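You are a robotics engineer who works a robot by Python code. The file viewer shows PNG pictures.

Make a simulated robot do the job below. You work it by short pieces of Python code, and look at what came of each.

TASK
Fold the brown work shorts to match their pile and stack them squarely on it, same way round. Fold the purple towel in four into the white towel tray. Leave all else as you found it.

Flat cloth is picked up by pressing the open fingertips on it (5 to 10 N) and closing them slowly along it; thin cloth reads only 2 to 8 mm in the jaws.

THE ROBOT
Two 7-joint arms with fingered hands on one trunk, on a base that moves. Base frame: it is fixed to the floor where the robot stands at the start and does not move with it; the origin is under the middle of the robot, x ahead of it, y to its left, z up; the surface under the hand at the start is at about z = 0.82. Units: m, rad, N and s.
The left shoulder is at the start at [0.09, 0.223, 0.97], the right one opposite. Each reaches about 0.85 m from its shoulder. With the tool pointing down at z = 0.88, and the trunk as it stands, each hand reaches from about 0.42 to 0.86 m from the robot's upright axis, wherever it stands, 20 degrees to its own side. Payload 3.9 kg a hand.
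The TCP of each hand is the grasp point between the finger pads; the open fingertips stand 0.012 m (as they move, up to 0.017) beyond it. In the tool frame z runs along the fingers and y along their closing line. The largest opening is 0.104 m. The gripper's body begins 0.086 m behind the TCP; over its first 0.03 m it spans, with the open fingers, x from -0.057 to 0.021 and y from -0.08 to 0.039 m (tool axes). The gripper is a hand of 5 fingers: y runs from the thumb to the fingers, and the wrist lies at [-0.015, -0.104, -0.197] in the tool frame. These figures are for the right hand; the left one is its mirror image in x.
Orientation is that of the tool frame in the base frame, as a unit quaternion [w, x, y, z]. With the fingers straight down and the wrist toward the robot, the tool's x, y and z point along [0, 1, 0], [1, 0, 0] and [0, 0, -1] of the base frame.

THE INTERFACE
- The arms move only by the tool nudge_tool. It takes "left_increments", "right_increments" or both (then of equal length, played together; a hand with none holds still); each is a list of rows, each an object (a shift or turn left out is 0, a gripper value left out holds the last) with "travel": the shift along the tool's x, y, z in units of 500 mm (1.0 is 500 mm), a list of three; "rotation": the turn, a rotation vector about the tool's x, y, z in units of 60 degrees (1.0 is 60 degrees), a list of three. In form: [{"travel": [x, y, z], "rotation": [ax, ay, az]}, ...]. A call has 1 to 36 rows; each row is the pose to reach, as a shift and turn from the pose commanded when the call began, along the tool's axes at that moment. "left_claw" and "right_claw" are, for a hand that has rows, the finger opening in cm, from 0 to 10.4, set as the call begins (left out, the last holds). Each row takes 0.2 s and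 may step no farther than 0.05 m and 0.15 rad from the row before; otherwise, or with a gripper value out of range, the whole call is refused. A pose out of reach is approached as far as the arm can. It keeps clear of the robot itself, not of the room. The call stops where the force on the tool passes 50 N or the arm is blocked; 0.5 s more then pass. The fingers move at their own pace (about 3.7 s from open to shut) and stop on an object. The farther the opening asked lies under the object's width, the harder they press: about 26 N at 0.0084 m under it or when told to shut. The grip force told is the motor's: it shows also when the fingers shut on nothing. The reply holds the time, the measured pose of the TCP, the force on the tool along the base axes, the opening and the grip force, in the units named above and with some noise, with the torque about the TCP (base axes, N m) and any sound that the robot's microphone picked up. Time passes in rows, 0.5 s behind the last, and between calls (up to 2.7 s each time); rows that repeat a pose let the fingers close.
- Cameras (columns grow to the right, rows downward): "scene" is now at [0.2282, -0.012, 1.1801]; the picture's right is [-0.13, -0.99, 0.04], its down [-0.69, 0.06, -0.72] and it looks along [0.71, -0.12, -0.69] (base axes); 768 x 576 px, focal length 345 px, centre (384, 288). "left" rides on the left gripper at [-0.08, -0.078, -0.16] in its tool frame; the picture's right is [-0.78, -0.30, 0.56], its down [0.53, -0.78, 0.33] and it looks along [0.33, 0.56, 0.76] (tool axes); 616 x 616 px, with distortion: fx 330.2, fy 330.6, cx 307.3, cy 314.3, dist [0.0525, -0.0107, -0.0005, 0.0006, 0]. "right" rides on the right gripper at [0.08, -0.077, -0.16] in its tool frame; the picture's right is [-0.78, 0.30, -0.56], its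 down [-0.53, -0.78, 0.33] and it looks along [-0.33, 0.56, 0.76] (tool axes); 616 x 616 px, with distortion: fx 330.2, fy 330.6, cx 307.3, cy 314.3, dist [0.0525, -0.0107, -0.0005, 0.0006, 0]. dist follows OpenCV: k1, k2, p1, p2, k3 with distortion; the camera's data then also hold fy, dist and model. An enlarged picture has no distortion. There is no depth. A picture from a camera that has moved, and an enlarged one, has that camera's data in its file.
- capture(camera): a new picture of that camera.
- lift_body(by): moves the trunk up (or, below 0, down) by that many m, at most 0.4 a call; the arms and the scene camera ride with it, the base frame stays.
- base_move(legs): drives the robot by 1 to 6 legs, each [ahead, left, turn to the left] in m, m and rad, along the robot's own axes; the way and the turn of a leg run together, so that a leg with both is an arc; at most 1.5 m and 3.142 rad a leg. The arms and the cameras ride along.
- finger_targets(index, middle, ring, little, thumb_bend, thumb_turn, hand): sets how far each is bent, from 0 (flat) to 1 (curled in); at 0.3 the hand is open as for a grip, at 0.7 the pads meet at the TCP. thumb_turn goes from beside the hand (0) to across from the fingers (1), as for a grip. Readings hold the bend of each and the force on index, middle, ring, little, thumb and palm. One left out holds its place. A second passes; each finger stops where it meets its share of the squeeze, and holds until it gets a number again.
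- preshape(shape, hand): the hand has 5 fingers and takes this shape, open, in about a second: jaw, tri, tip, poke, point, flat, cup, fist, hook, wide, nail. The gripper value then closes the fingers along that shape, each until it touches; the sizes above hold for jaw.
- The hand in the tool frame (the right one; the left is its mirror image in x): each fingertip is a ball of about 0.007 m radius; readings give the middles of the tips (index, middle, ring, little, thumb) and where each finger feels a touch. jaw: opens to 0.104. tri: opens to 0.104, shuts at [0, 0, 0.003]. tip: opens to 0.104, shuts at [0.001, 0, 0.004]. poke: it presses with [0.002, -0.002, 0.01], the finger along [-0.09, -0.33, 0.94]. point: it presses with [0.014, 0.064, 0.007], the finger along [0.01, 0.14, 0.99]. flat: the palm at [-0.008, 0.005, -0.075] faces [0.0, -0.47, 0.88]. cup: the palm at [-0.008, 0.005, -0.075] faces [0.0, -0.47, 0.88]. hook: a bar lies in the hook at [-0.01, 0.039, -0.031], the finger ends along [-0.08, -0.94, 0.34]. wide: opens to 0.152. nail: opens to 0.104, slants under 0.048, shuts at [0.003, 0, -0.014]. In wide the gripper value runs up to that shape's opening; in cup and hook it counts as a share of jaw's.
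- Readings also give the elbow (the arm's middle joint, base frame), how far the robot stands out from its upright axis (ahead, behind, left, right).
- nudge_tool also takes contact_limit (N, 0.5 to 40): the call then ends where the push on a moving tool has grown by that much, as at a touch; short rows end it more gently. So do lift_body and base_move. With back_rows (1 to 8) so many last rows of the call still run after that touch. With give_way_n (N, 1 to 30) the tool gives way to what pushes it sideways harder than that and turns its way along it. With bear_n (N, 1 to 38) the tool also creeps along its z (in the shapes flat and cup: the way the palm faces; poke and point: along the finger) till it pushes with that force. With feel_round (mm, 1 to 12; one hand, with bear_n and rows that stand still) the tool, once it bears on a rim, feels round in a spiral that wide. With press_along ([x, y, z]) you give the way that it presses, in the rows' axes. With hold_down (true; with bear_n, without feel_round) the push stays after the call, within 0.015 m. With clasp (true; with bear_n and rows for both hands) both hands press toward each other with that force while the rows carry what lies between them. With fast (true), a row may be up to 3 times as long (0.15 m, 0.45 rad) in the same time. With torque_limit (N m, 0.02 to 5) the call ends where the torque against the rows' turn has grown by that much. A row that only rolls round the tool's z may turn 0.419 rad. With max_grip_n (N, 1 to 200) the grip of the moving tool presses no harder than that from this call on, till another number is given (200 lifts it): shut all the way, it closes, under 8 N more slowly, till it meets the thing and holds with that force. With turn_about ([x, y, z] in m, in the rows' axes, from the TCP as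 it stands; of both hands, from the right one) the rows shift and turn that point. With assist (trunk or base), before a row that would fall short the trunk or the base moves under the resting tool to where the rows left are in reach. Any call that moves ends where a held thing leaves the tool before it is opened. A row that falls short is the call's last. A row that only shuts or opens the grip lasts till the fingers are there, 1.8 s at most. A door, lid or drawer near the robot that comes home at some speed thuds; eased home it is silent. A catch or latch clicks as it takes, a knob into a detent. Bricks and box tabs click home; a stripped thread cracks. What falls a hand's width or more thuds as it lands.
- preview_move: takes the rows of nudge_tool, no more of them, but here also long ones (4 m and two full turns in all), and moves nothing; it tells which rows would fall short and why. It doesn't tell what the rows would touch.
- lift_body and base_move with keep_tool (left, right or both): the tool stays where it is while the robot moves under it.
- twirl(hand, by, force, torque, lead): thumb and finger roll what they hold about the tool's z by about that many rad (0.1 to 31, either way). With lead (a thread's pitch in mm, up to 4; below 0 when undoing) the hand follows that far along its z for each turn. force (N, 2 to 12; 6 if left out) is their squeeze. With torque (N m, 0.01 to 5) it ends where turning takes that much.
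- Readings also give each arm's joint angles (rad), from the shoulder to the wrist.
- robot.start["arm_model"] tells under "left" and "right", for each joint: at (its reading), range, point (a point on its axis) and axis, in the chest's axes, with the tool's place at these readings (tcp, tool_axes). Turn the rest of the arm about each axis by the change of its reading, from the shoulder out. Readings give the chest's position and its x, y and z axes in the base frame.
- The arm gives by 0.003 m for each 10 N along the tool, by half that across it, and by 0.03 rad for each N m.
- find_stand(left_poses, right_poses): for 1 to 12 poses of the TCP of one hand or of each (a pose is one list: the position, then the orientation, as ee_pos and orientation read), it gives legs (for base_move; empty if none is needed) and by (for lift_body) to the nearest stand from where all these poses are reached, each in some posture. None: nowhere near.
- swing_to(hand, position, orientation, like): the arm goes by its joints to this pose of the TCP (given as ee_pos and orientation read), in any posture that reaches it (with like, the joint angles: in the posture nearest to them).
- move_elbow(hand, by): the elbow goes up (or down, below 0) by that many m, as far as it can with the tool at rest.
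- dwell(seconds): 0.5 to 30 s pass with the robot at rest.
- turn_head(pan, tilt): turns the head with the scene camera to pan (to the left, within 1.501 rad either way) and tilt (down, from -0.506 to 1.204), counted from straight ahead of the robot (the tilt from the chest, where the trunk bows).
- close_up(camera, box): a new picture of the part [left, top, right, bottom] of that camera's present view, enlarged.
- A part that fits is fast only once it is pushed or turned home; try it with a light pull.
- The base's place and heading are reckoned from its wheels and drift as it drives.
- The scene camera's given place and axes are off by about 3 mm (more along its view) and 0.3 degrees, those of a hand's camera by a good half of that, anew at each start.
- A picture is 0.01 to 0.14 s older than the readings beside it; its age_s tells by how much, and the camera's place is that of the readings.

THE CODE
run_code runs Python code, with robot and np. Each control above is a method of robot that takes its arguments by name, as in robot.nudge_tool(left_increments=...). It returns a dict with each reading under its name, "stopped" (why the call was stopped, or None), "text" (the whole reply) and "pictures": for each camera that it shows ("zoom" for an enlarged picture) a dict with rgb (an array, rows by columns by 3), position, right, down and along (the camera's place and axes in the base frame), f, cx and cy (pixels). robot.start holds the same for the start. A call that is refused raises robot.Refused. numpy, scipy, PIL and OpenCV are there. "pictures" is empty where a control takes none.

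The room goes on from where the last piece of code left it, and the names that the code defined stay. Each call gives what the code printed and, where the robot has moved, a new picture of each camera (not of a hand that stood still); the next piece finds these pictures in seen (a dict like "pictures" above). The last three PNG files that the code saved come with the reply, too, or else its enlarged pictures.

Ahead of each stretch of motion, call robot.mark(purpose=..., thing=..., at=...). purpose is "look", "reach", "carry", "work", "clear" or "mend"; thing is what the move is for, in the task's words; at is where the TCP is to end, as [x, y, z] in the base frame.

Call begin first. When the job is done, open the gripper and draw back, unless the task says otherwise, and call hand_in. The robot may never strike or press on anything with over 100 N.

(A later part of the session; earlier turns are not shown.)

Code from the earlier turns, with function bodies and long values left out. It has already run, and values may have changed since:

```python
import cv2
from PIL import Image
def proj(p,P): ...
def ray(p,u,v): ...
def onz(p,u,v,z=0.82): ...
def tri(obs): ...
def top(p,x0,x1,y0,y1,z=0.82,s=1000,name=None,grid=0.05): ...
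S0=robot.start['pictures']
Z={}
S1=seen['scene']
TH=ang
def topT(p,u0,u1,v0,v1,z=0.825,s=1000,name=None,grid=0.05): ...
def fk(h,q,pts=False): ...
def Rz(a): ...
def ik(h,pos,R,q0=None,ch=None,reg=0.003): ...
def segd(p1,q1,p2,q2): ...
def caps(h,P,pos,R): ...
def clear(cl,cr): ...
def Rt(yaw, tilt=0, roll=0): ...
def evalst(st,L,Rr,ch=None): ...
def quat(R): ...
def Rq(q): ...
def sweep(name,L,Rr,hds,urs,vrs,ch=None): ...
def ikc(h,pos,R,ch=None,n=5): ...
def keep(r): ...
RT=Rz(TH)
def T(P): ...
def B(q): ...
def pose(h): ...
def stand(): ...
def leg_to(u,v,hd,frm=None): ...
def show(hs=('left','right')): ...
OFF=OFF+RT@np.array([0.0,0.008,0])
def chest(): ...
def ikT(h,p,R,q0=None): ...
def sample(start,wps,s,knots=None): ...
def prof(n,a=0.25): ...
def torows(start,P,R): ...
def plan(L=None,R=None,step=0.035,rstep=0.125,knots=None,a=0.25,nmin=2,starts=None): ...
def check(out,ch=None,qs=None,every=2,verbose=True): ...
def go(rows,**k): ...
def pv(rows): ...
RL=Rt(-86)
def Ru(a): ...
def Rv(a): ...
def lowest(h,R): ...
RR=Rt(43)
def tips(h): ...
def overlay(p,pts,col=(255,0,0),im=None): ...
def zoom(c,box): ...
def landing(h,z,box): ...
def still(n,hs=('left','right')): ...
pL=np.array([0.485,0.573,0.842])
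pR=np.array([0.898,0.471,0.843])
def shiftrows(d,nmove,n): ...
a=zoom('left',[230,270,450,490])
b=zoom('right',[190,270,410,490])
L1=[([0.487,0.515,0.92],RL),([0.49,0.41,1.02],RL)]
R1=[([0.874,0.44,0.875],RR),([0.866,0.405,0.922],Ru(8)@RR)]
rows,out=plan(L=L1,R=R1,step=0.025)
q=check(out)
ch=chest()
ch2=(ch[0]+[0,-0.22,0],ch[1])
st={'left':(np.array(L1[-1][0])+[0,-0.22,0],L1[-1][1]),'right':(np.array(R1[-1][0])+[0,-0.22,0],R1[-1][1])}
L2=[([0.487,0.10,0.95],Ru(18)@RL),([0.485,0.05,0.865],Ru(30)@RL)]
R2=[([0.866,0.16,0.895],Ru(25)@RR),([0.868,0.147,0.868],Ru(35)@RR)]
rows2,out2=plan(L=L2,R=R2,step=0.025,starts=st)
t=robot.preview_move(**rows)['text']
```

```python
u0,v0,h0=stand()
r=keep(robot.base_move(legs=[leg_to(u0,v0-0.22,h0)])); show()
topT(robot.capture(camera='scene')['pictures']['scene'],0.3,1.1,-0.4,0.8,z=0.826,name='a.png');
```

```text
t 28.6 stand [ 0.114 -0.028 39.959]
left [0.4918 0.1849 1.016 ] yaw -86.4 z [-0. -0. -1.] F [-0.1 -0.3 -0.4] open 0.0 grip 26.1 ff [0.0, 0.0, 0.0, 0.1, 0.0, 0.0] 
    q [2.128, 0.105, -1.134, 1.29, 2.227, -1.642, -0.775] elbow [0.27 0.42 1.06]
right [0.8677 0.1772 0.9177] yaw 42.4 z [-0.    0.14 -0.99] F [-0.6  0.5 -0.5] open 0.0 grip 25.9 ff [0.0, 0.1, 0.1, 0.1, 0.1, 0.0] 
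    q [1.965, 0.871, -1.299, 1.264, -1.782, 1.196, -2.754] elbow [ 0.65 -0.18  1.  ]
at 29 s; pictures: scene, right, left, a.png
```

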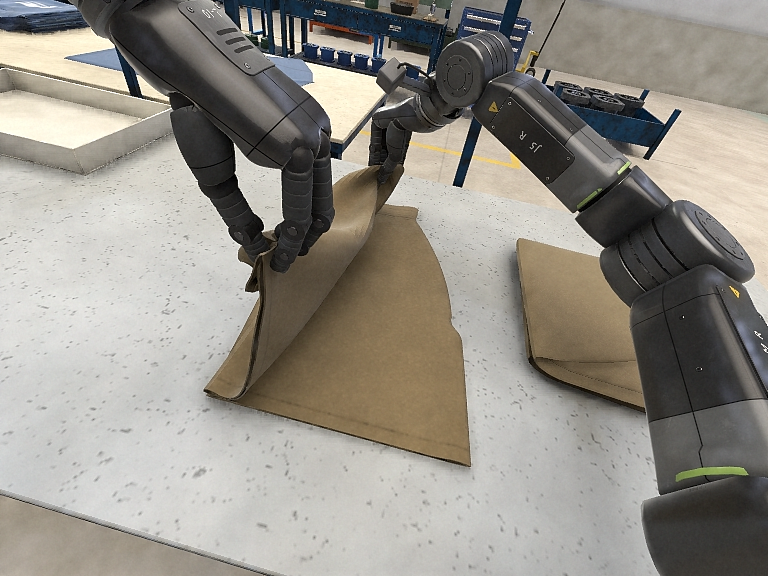

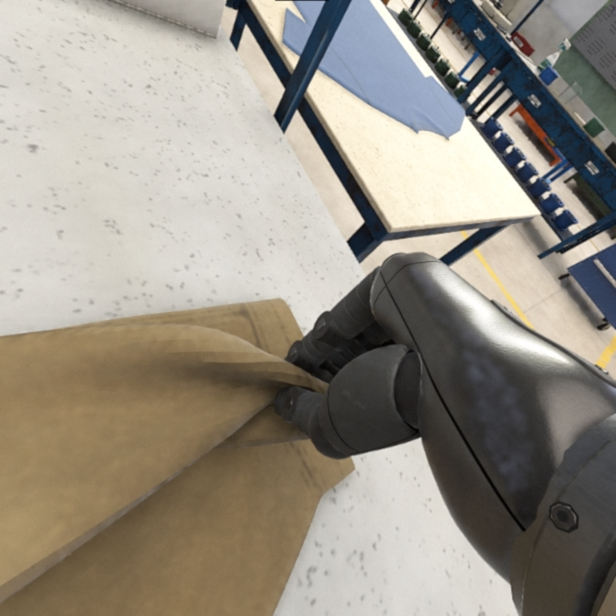

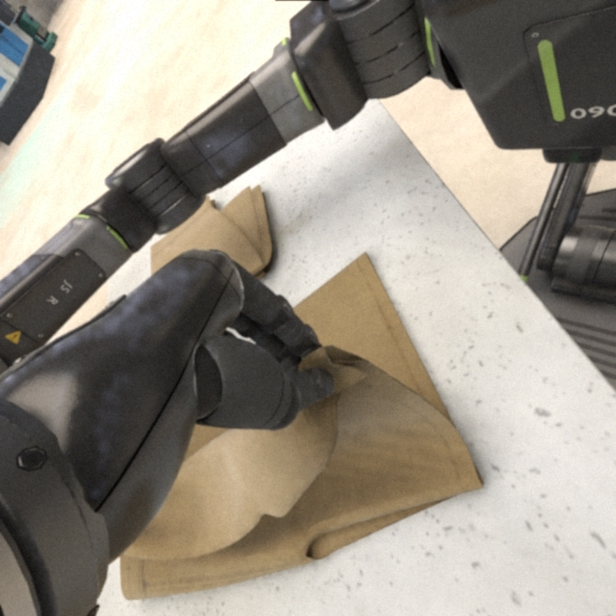

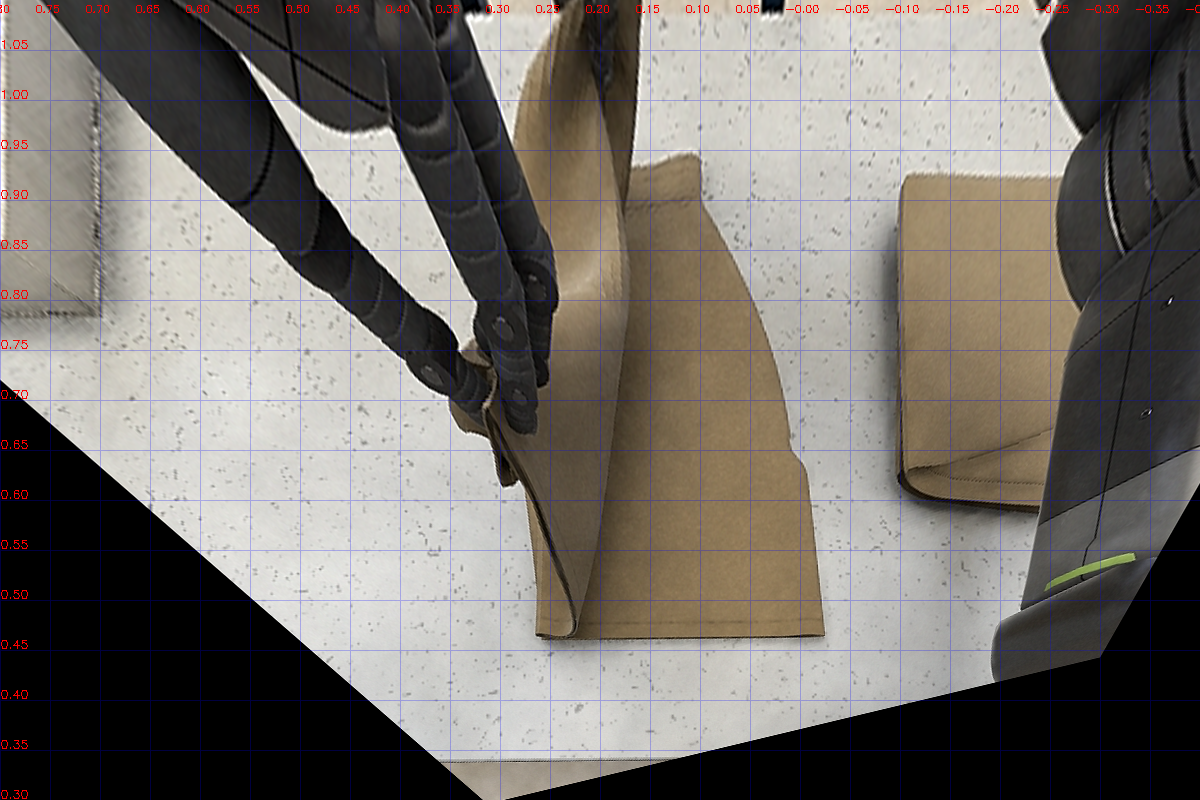

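```python
OFF=OFF+RT@np.array([0.005,-0.003,0])
L2=[([0.486,0.105,0.95],Ru(22)@RL),([0.485,0.055,0.868],Ru(38)@RL)]; R2=[([0.864,0.16,0.895],Ru(25)@RR),([0.866,0.146,0.87],Ru(38)@RR)]
rows,out=plan(L=L2,R=R2,step=0.02); check(out); print(lowest('left',L2[-1][1]),lowest('right',R2[-1][1]))
t=robot.preview_move(**rows)['text']; print(t[:250])
if 'would fall short' not in t:
    r=go(rows)
```

```text
rows 15 short {'left': np.float64(0.002), 'right': np.float64(0.0)} clear 0.076 elbow z 0.94 {'left': array([ 2.33, -0.37, -1.56,  1.4 ,  1.99, -1.48, -0.46]), 'right': array([ 1.58,  1.2 , -1.18,  1.51, -1.5 ,  0.52, -2.83])}
{'tips': np.float64(-0.033), 'body': np.float64(0.016), 'wrist': np.float64(0.165), 'cam': np.float64(0.125)} {'tips': np.float64(-0.027), 'body': np.float64(-0.007), 'wrist': np.float64(0.05), 'cam': np.float64(0.085)}
left hand would fall short: row 12, 13, 14, 15 (row 12: the arm would meet the robot's body; short by 0.007 m and 0.017 rad; the last pose is in reach with the trunk moved by 0.05 m; with assist the robot looks for a place from which the rows are in
at 30 s; pictures: scene
```

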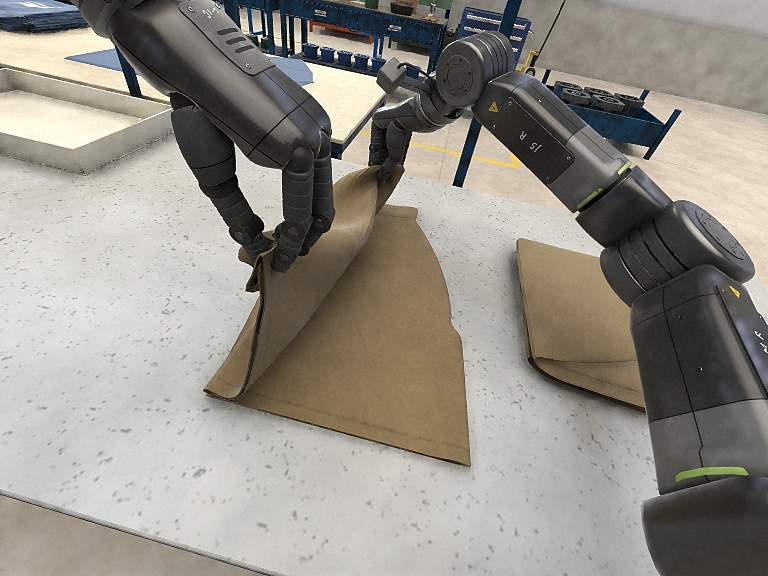

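```python
for rl in (32,28,24,18):
    L2=[([0.486,0.105,0.95],Ru(rl*0.6)@RL),([0.486,0.056,0.864],Ru(rl)@RL)]
    rows,out=plan(L=L2,R=R2,step=0.02)
    t=robot.preview_move(**rows)['text']; print(rl,t[:120])
    if 'would fall short' not in t:
        r=go(rows); break
```

```text
32 every row is in reach
left fingertips at the last pose, as now bent (base frame): [[0.482, -0.091, 0.854], [0.497, -0.09
["left joints allow a turn about the tool's z of: [0.0, -0.698]", "right joints allow a turn about the tool's z of: [2.618, 0.0]"]
t 33.0 stand [ 0.109 -0.025 39.959]
left [0.4862 0.0554 0.8644] yaw -85.5 z [-0.    0.53 -0.85] F [-0.7  1.2 -0.5] open 0.0 grip 25.9 ff [0.1, 0.1, 0.1, 0.0, 0.0, 0.0] 
    q [2.253, -0.316, -1.511, 1.435, 1.955, -1.459, -0.459] elbow [0.32 0.3  1.09]
right [0.8656 0.1454 0.8708] yaw 36.2 z [-0.    0.62 -0.79] F [ 0.2 -0.2 -0.1] open 0.0 grip 25.7 ff [0.0, 0.0, 0.0, 0.0, 0.0, 0.0] 
    q [1.578, 1.206, -1.161, 1.518, -1.513, 0.529, -2.812] elbow [ 0.61 -0.28  0.94]
at 33 s; pictures: scene, right, left
```

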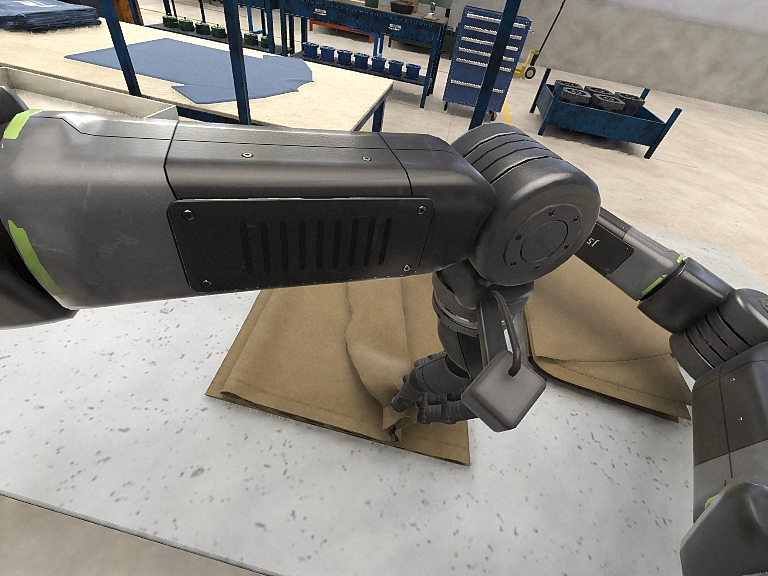

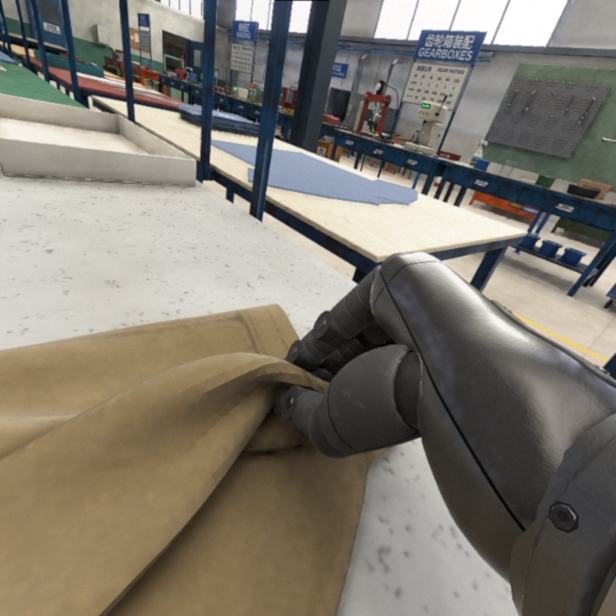

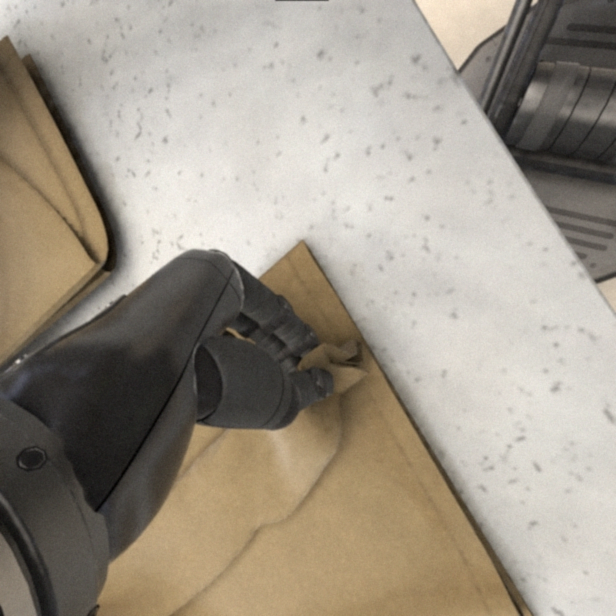

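```python
robot.mark(purpose='clear',thing='brown work shorts',at=B([0.5,0.04,0.93]).tolist())
pl,Rl=pose('left'); pr,Rr=pose('right')
rows,out=plan(L=[(pl+[0,-0.006,0.006],Rl),(pl+[0.005,-0.012,0.06],Ru(20)@RL)],R=[(pr+[0,-0.01,0.006],Rr),(pr+[0,-0.035,0.06],Ru(25)@RR)],knots=[0,0.6,1],nmin=12,a=0.1)
t=robot.preview_move(**rows)['text']; print(t[:120])
if 'would fall short' not in t:
    r=go(rows,left_claw=6,right_claw=6)
```

```text
every row is in reach
left fingertips at the last pose, as now bent (base frame): [[0.482, -0.106, 0.916], [0.497, -0.10
["left joints allow a turn about the tool's z of: [0.175, -0.873]", "right joints allow a turn about the tool's z of: [2.443, 0.0]"]
t 37.4 stand [ 0.109 -0.025 39.959]
left [0.4907 0.0441 0.9241] yaw -85.9 z [ 0.    0.34 -0.94] F [-0.5  1.   0.1] open 0.0595 grip 0.1 ff [0.0, 0.0, 0.0, 0.0, 0.0, 0.0] 
    q [2.334, -0.236, -1.461, 1.381, 2.157, -1.379, -0.56] elbow [0.31 0.31 1.12]
right [0.8657 0.1104 0.93  ] yaw 40.2 z [ 0.    0.42 -0.91] F [-0.1  0.2 -0.1] open 0.0603 grip 0.1 ff [0.1, 0.1, 0.0, 0.1, 0.0, 0.1] 
    q [1.803, 1.176, -1.148, 1.464, -1.597, 0.949, -2.813] elbow [ 0.62 -0.27  0.97]
at 37 s; pictures: scene, right, left
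```

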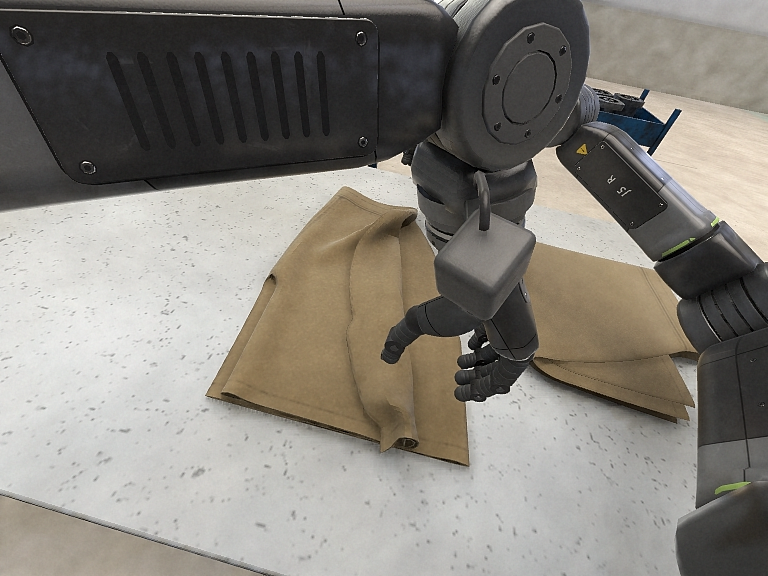

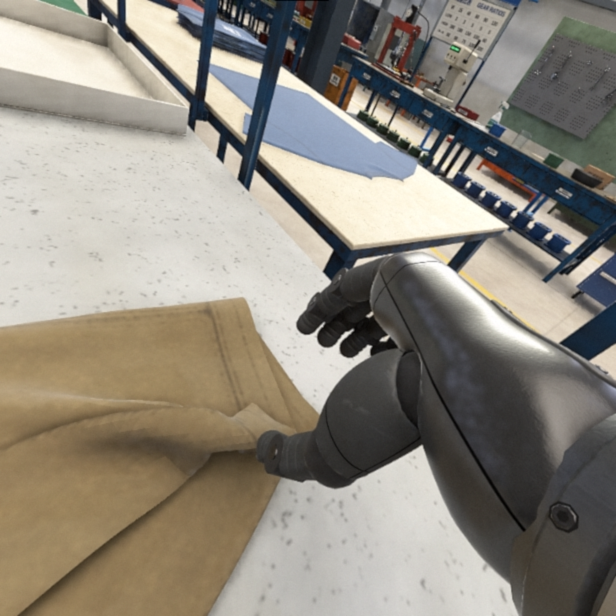

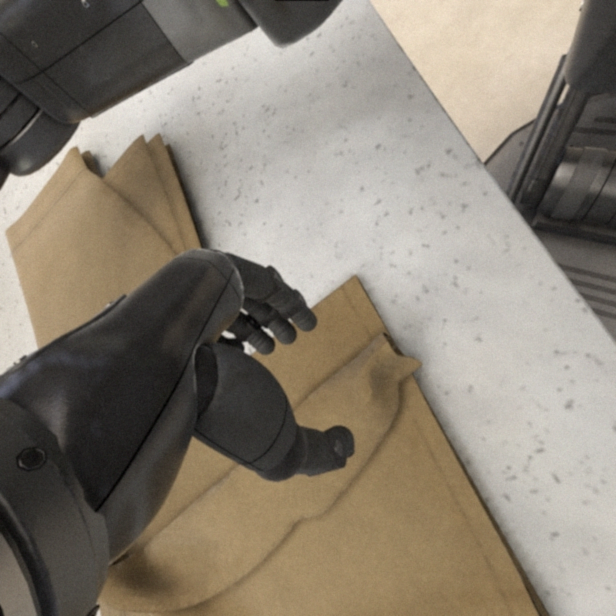

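```python
S3=dict(seen)
topT(S3['scene'],0.35,1.05,-0.2,0.45,z=0.835,s=1400,name='a.png')
a=zoom('scene',[330,370,470,475]); b=zoom('scene',[310,170,450,275])
Image.fromarray(np.hstack([a['rgb'],b['rgb']])).save('b.png')
c=zoom('right',[130,330,330,530]); d=zoom('left',[280,270,460,450])
Image.fromarray(np.hstack([c['rgb'],d['rgb']])).save('c.png')
Z['f1']=(a,b,c,d)
```

```text
at 37 s; pictures: a.png, b.png, c.png
```

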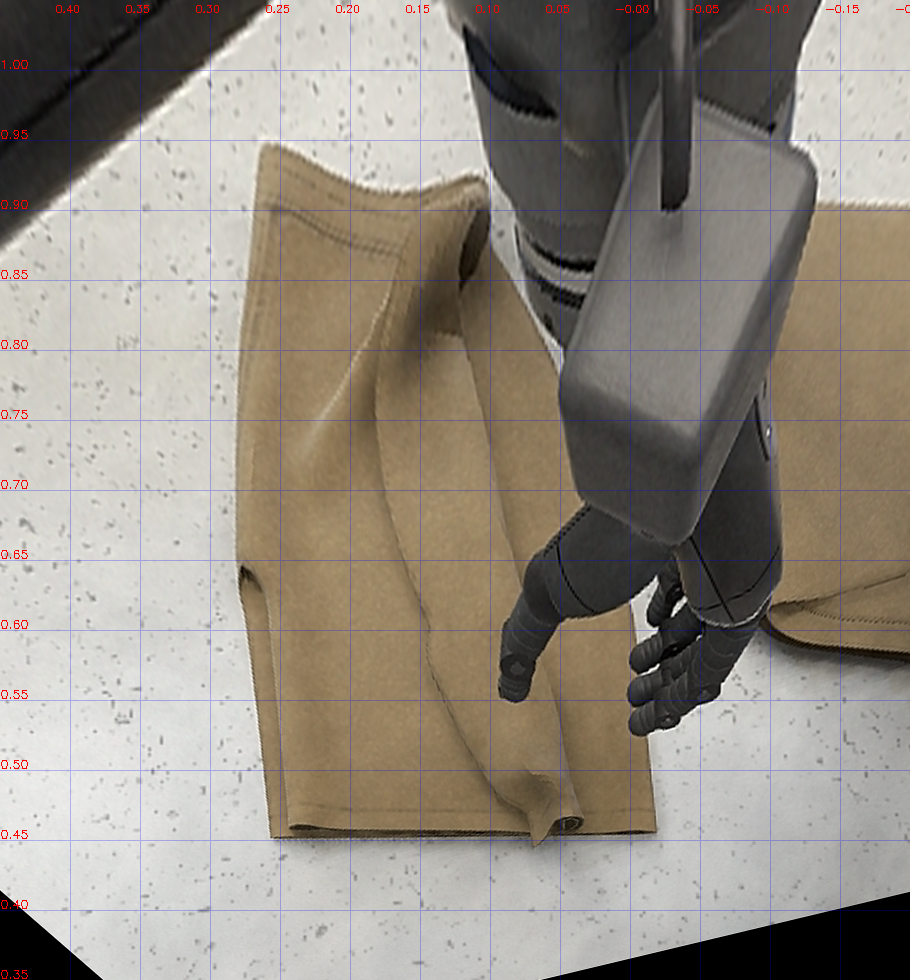

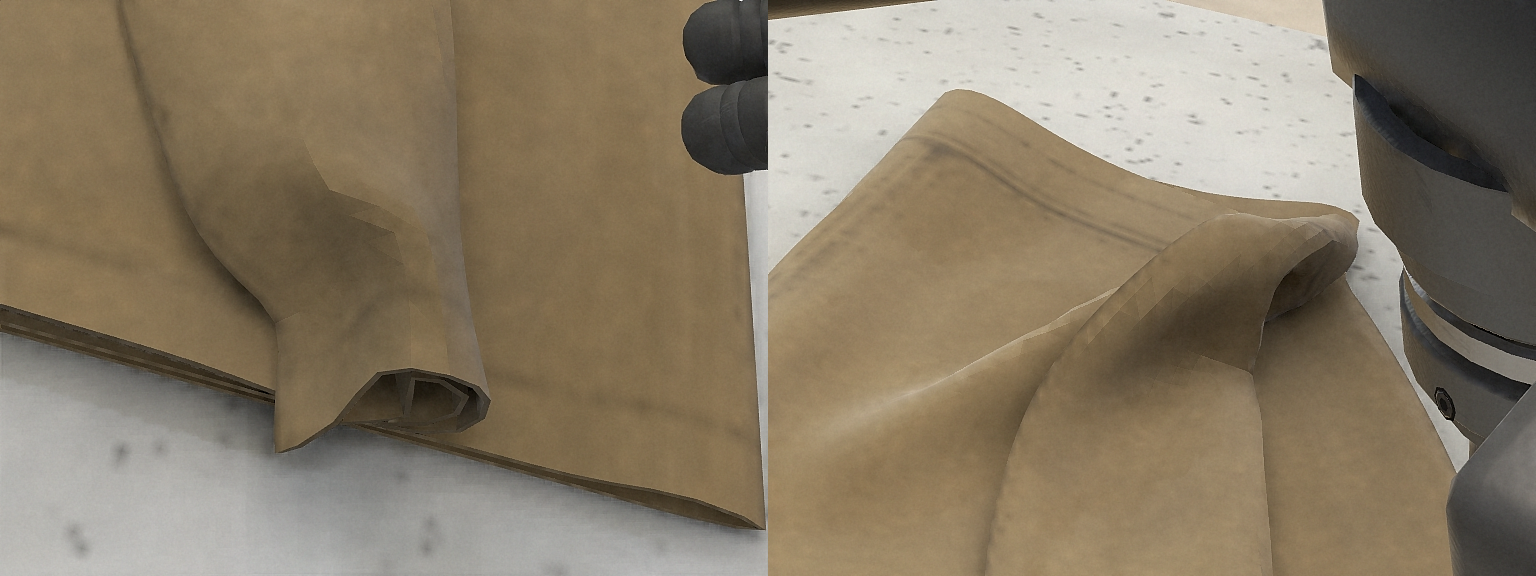

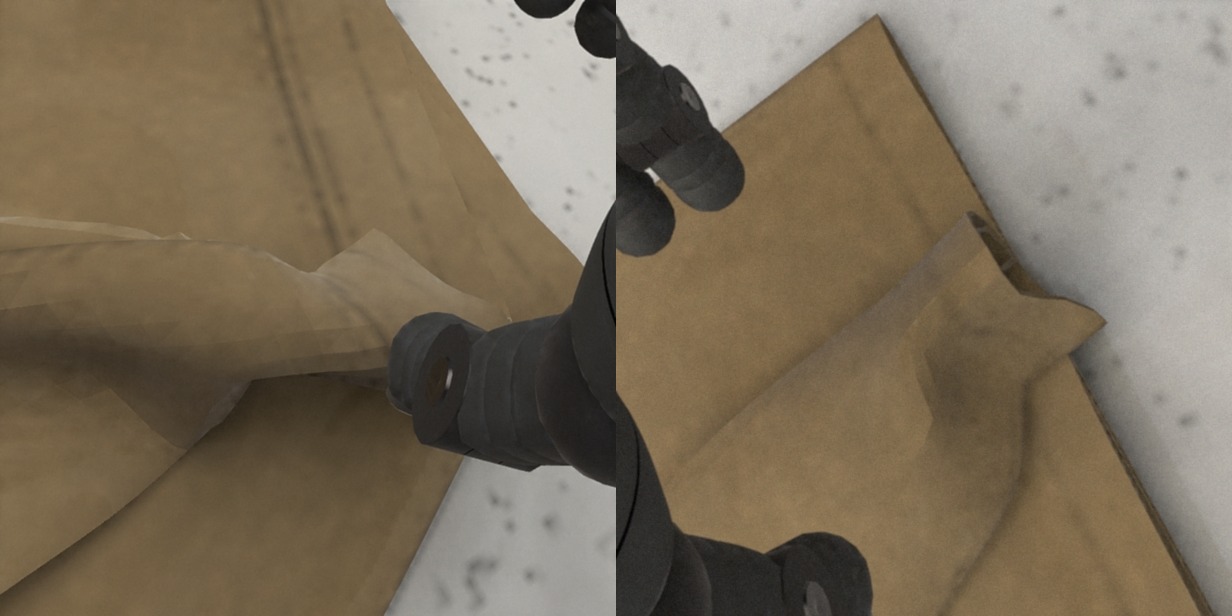

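```python
a,b,c,d=Z['f1']
def tr(n,obs):
    X,res=tri(obs); print(n,T(X),res); return T(X)
tr('loop',[(b,190,90),(S3['right'],243,298)])
tr('kink',[(b,488,372),(c,182,449)])
tr('hem flap corner',[(a,280,452),(d,490,323)])
tr('hem bottom corner',[(a,763,528),(d,261,15)])
tr('hem edge kink',[(a,273,321),(d,412,380)])
tr('flap notch',[(S3['scene'],351,320),(S3['left'],303,519)])
tr('hem roll',[(a,488,398),(d,355,212)])
def epi(p,uv,q,zs=np.arange(0.82,0.9,0.01),im=None):
    im=np.ascontiguousarray(q['rgb']).copy() if im is None else im
    for z in zs:
        w=proj(q,onz(p,*uv,z)); cv2.circle(im,(int(w[0]),int(w[1])),3,(255,0,0),-1); cv2.putText(im,'%d'%round((z-0.82)*1000),(int(w[0])+3,int(w[1])-3),0,0.35,(0,0,255),1)
    return im
im=None
for uv in [(315,272),(374,228),(180,240),(60,243)]: im=epi(c,uv,b,im=im)
Image.fromarray(im).save('a.png')
e=zoom('right',[0,270,340,610]); Image.fromarray(e['rgb']).save('b.png')
```

```text
loop [0.9317 0.2558 0.8412] [array([1.2, 1.9]), array([ 0. , -0.7])]
kink [0.8168 0.1184 0.8297] [array([1.8, 1.1]), array([-0.5, -3. ])]
hem flap corner [0.4496 0.0672 0.8241] [array([1.2, 0.8]), array([0.2, 1. ])]
hem bottom corner [ 0.464  -0.0256  0.8164] [array([5.3, 0.7]), array([2., 3.])]
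hem edge kink [0.472  0.0728 0.8255] [array([7. , 4.8]), array([1.2, 6.7])]
flap notch [0.6182 0.148  0.8126] [array([0., 0.]), array([-0.,  0.])]
hem roll [0.4608 0.0331 0.8436] [array([4.5, 1.9]), array([1.2, 3.5])]
at 37 s; pictures: a.png, b.png
```

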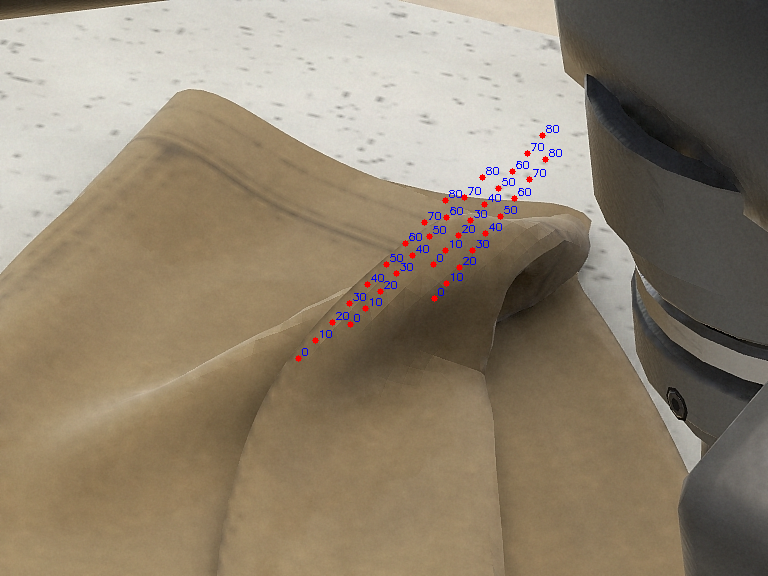

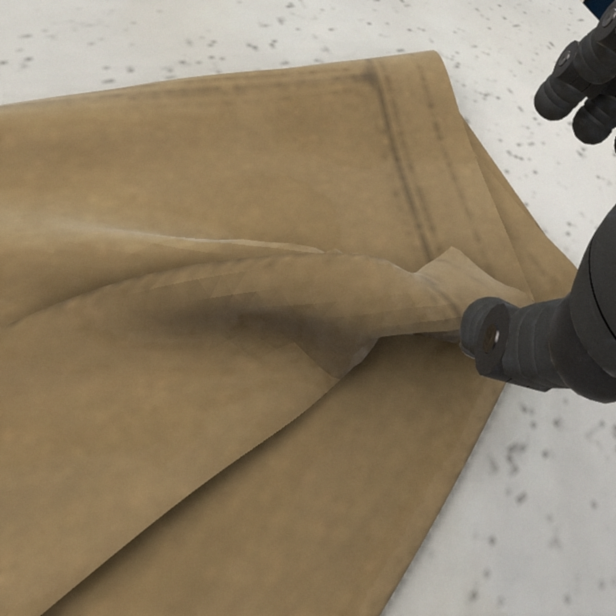

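```python
for z in (0.85,0.855,0.865): print(T(onz(c,315,272,z)),T(onz(c,374,228,z)),T(onz(c,180,240,z)))
robot.mark(purpose='mend',thing='brown work shorts',at=B([0.68,0.16,0.845]).tolist())
r=keep(robot.base_move(legs=[leg_to(0.12,0.13,5)])); show()
r=keep(robot.turn_head(pan=-0.05,tilt=0.5))
```

```text
[0.8539 0.1348 0.85  ] [0.8729 0.139  0.85  ] [0.8295 0.1555 0.85  ]
[0.8517 0.1329 0.855 ] [0.8703 0.137  0.855 ] [0.8278 0.1531 0.855 ]
[0.8473 0.1291 0.865 ] [0.8651 0.133  0.865 ] [0.8245 0.1484 0.865 ]
t 39.6 stand [0.113 0.135 4.722]
left [ 0.466  -0.0341  0.924 ] yaw -121.3 z [ 0.2   0.28 -0.94] F [-0.1  1.2  0. ] open 0.0595 grip 0.2 ff [0.0, 0.1, 0.0, 0.0, 0.0, 0.0] 
    q [2.335, -0.237, -1.461, 1.381, 2.157, -1.379, -0.56] elbow [0.47 0.29 1.12]
right [ 0.8101 -0.1974  0.9296] yaw 4.7 z [ 0.25  0.34 -0.91] F [ 0.3  0.2 -0.2] open 0.0603 grip 0.1 ff [0.0, 0.0, 0.0, 0.0, 0.1, 0.0] 
    q [1.801, 1.178, -1.148, 1.464, -1.595, 0.948, -2.813] elbow [ 0.39 -0.36  0.97]
at 41 s; pictures: scene, right, left
```

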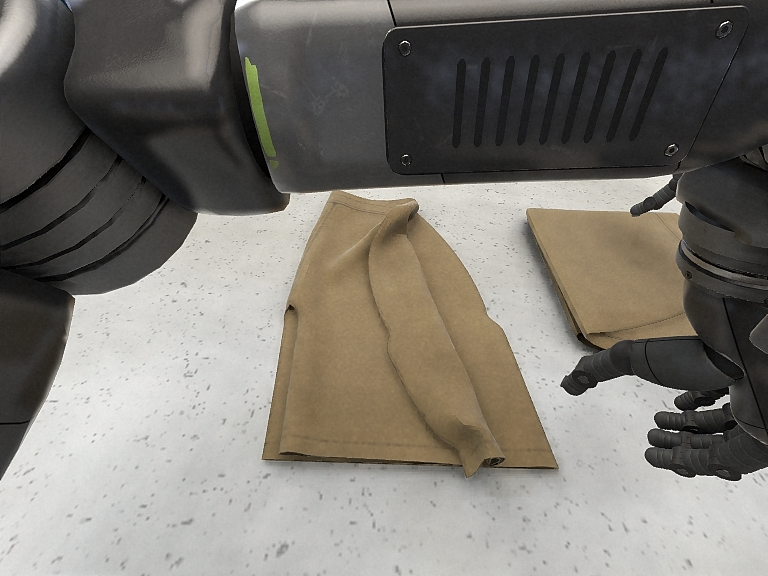

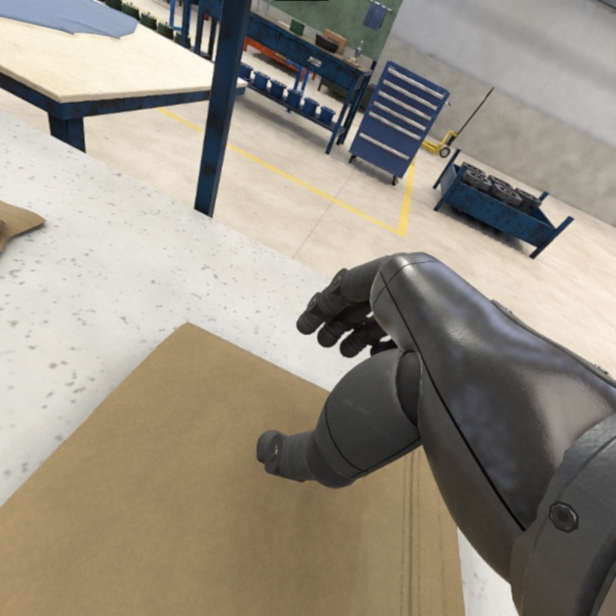

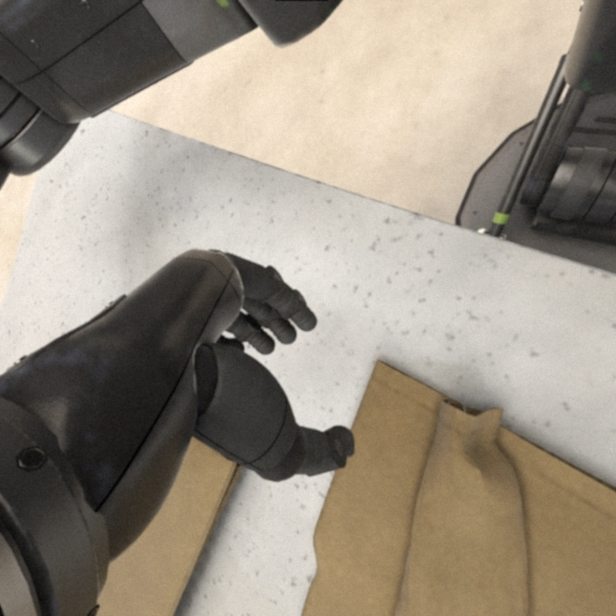

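```python
from scipy.optimize import minimize
from scipy import ndimage as ndi
ZT=0.8205; GU0,GU1,GV0,GV1,GS=0.33,1.09,-0.6,1.2,500
def tabimg(p):
    im=topT(p,GU0,GU1,GV0,GV1,z=ZT,s=GS,grid=0).astype(np.float32)
    g=im.mean(-1); sat=(im.max(-1)-im.min(-1))/(g+1)
    m=(g>110)&(sat<0.13); m=ndi.binary_closing(m,iterations=2); m=ndi.binary_erosion(m,iterations=6)
    xs=GU1-np.arange(im.shape[0])/GS; ys=GV1-np.arange(im.shape[1])/GS
    c=T(p['position']); D=np.hypot(xs[:,None]-c[0],ys[None]-c[1]); m&=D<0.75
    lg=np.log(g+5); hp=ndi.gaussian_filter(lg,0.8)-ndi.gaussian_filter(lg,4)
    return np.clip(hp,-0.15,0.08)*m,m,D
_R,_O=RT.copy(),OFF.copy(); RT=Rz(TH);OFF=np.zeros(3)
REF,RM,RD=tabimg(S0['scene']); h2,m2,d2=tabimg(S1); sel=m2&~RM; REF[sel]=h2[sel]; RM|=m2
RT,OFF=_R,_O
def register(p,apply=True,add=False):
    global RT,OFF,REF,RM
    hp,m,D=tabimg(p); ii,jj=np.nonzero(m); val=hp[ii,jj]
    if len(ii)>40000: k=np.random.RandomState(0).choice(len(ii),40000,replace=False); ii,jj,val=ii[k],jj[k],val[k]
    uv=np.stack([GU1-ii/GS,GV1-jj/GS],1); c=uv.mean(0)
    def sc(x):
        q=(uv-c)@Rz(x[2]/100)[:2,:2].T+c+np.array(x[:2])/100
        r=ndi.map_coordinates(REF,[(GU1-q[:,0])*GS,(GV1-q[:,1])*GS],order=1)
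        w=r!=0
        return -(r@val)/np.sqrt((r@r)*(val[w]@val[w])+1e-9)
    best=min(((sc([a,b,t]),a,b,t) for t in(-1.5,0,1.5) for a in np.arange(-2.4,2.5,0.4) for b in np.arange(-2.4,2.5,0.4)))
    s=minimize(sc,best[1:],method='Nelder-Mead',options={'xatol':0.01,'fatol':1e-4,'initial_simplex':np.array(best[1:])+np.vstack([np.zeros(3),np.diag([0.2,0.2,0.7])])})
    print('register: du,dv (mm)',np.round(s.x[:2]*10,1),'deg %.2f'%np.degrees(s.x[2]/100),'score %.2f'%-s.fun,'n',len(ii))
    if apply and -s.fun>0.25:
        Rm=Rz(s.x[2]/100); c3=np.r_[c,0]; t=c3+np.r_[s.x[:2]/100,0]-Rm@c3   # true = Rm@est+t
        RT=RT@Rm.T; OFF=OFF-RT@t
        if add:
            hp,m,D=tabimg(p); sel=m&~RM; REF[sel]=hp[sel]; RM|=m
S4=robot.capture(camera='scene')['pictures']['scene']
register(S4,add=True); register(S4,apply=False); show()
topT(S4,0.35,1.05,-0.4,0.45,z=0.833,s=1400,name='a.png');
```

```text
register: du,dv (mm) [2.6 2.6] deg -0.18 score 0.58 n 40000
register: du,dv (mm) [-0.1  0. ] deg -0.01 score 0.77 n 40000
t 40.9 stand [0.116 0.14  4.54 ]
left [ 0.4681 -0.0296  0.9241] yaw -121.5 z [ 0.2   0.28 -0.94] F [0.1 1.  0.2] open 0.0595 grip 0.1 ff [0.1, 0.1, 0.0, 0.0, 0.1, 0.0] 
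    q [2.334, -0.236, -1.461, 1.381, 2.157, -1.379, -0.56] elbow [0.47 0.3  1.12]
right [ 0.8117 -0.1941  0.93  ] yaw 4.5 z [ 0.25  0.34 -0.91] F [ 0.1  0.2 -0.1] open 0.0603 grip 0.1 ff [0.0, 0.0, 0.0, 0.1, 0.0, 0.0] 
    q [1.803, 1.176, -1.148, 1.464, -1.597, 0.949, -2.813] elbow [ 0.39 -0.36  0.97]
at 41 s; pictures: a.png
```

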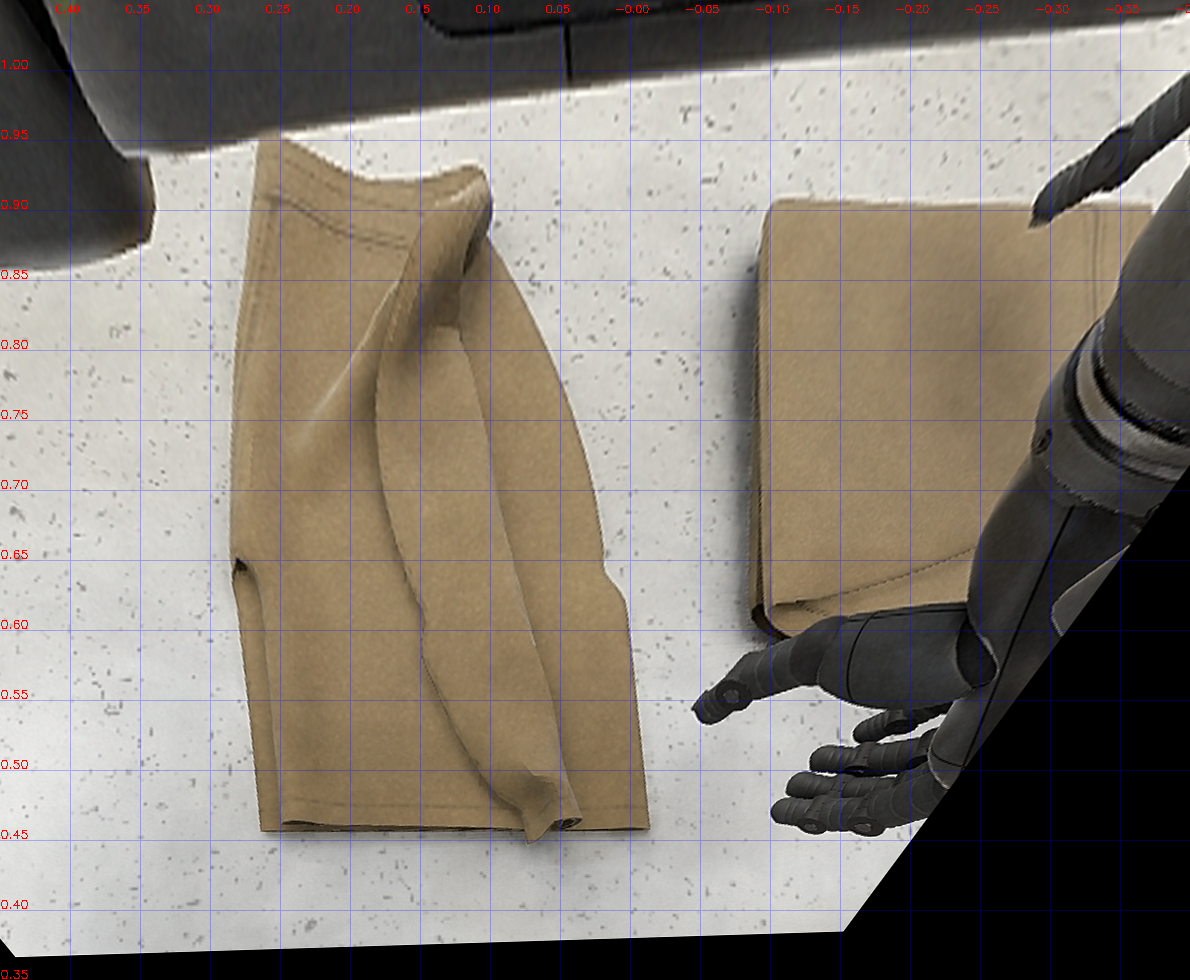

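```python
RH=Rt(-70,20); pH=np.array([0.675,0.255,0.85])
RS=Rt(12); pS=np.array([0.672,0.177,0.862])
rows,out=plan(L=[([0.58,0.24,0.93],Rt(-85,8)),(pH,RH)],R=[([0.73,0.03,0.925],Rt(10)),(pS,RS)],knots=[0,0.6,1])
check(out); t=robot.preview_move(**rows)['text']; print(t[:300])
if 'would fall short' not in t:
    r=go(rows,left_claw=1.5,right_claw=10.4)
    r=go(still(5,['left']),bear_n=6,hold_down=True)
    a,pa=landing('right',0.832,[150,240,430,560]); Image.fromarray(a).save('a.png')
```

```text
rows 24 short {'left': np.float64(0.0), 'right': np.float64(0.0)} clear -0.011 elbow z 0.97 {'left': array([ 1.84,  0.84, -1.46,  1.7 ,  2.1 , -0.79, -0.64]), 'right': array([ 1.97,  0.38, -1.42,  1.81, -2.04,  1.55, -1.87])}
every row is in reach
left fingertips at the last pose, as now bent (base frame): [[0.718, 0.009, 0.859], [0.735, 0.01, 0.859], [0.751, 0.012, 0.863], [0.766, 0.015, 0.875], [0.72, 0.08, 0.834]]
right fingertips at the last pose, as now bent (base frame): [[0.735, -0.025, 0.857], [0.733, -0.042, 0.8
["left joints allow a turn about the tool's z of: [2.618, -0.349]", "right joints allow a turn about the tool's z of: [2.094, -0.873]"]
t 46.8 stand [0.116 0.14  4.54 ]
left [0.675  0.254  0.8499] yaw -70.1 z [ 0.12 -0.32 -0.94] F [-0.7 -0.8  0.1] open 0.0149 grip 0.1 ff [0.0, 0.1, 0.0, 0.0, 0.0, 0.0] 
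    q [1.876, 0.834, -1.503, 1.709, 2.119, -0.768, -0.637] elbow [0.4  0.62 0.98]
right [0.6727 0.1767 0.861 ] yaw 11.9 z [-0.   -0.01 -1.  ] F [0.2 0.2 0.1] open 0.0973 grip 0.1 ff [0.1, 0.0, 0.0, 0.0, 0.1, 0.0] 
    q [1.972, 0.387, -1.419, 1.822, -2.042, 1.559, -1.864] elbow [ 0.54 -0.16  1.01]
["left joints allow a turn about the tool's z of: [2.618, -0.349]"]
t 48.4 stand [0.116 0.14  4.54 ]
left [0.676  0.2508 0.84  ] yaw -70.1 z [ 0.12 -0.32 -0.94] F [-1.2  0.2  5. ] open 0.0145 grip 0.1 ff [0.0, 0.1, 0.0, 0.0, 0.1, 0.0] 
    q [1.855, 0.826, -1.504, 1.707, 2.105, -0.75, -0.641] elbow [0.41 0.61 0.97]
at 48 s; pictures: scene, right, left, a.png
```

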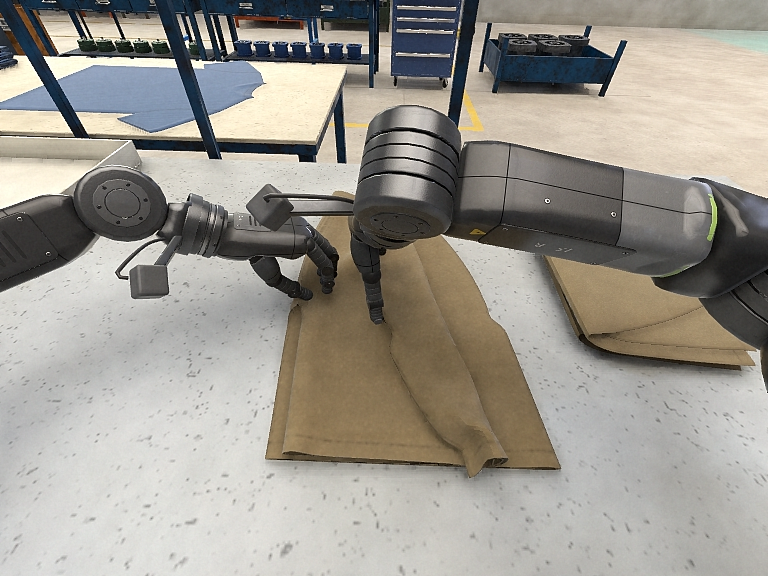

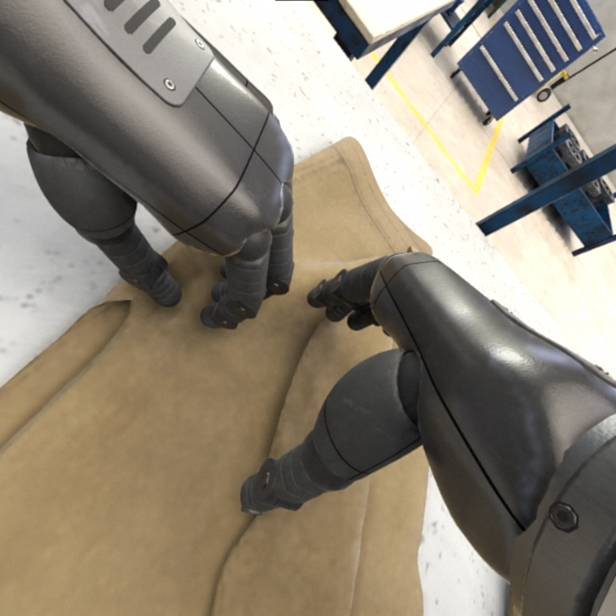

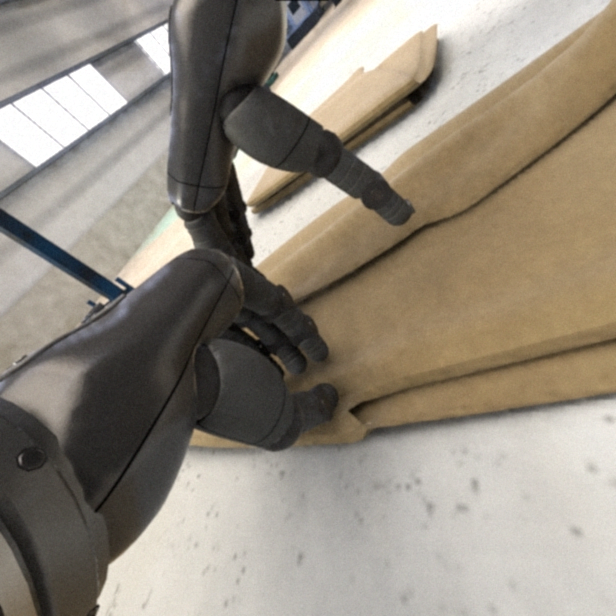

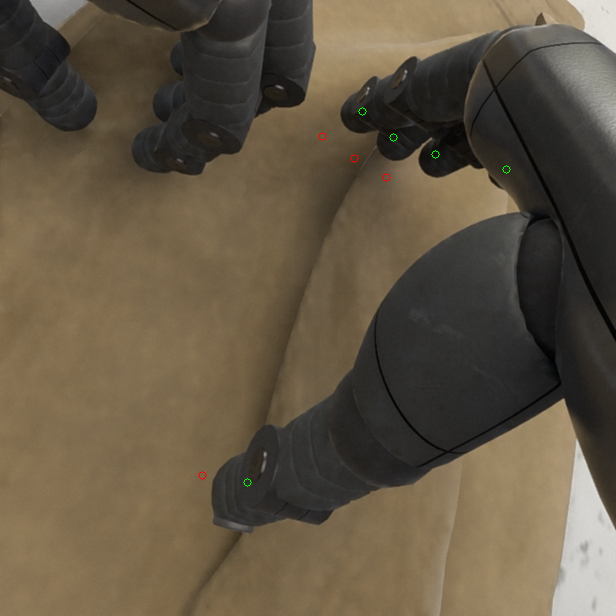

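```python
dS=np.array([0.2,-0.98,0]); p0=np.array([0.672,0.177,0.8385])
rows,out=plan(R=[(p0+[0,0,0.001],RS),(p0+dS*0.02,RS),(p0+dS*0.09,RS)],knots=[0,0.25,0.42,1],step=0.012)
r=go(rows)
Image.fromarray(np.hstack([zoom('right',[120,230,450,560])['rgb'],zoom('left',[230,60,560,390])['rgb']])).save('a.png')
```

```text
["right joints allow a turn about the tool's z of: [5.411, -0.698]"]
t 54.6 stand [0.116 0.14  4.54 ]
right [0.6897 0.0891 0.8386] yaw 11.9 z [ 0.01  0.   -1.  ] F [0.3 0.4 0.8] open 0.0973 grip 0.1 ff [0.0, 0.0, 0.1, 0.0, 0.0, 0.0] 
    q [1.913, 0.654, -1.426, 1.937, -2.061, 1.452, -1.984] elbow [ 0.51 -0.24  0.99]
at 55 s; pictures: scene, right, a.png
```

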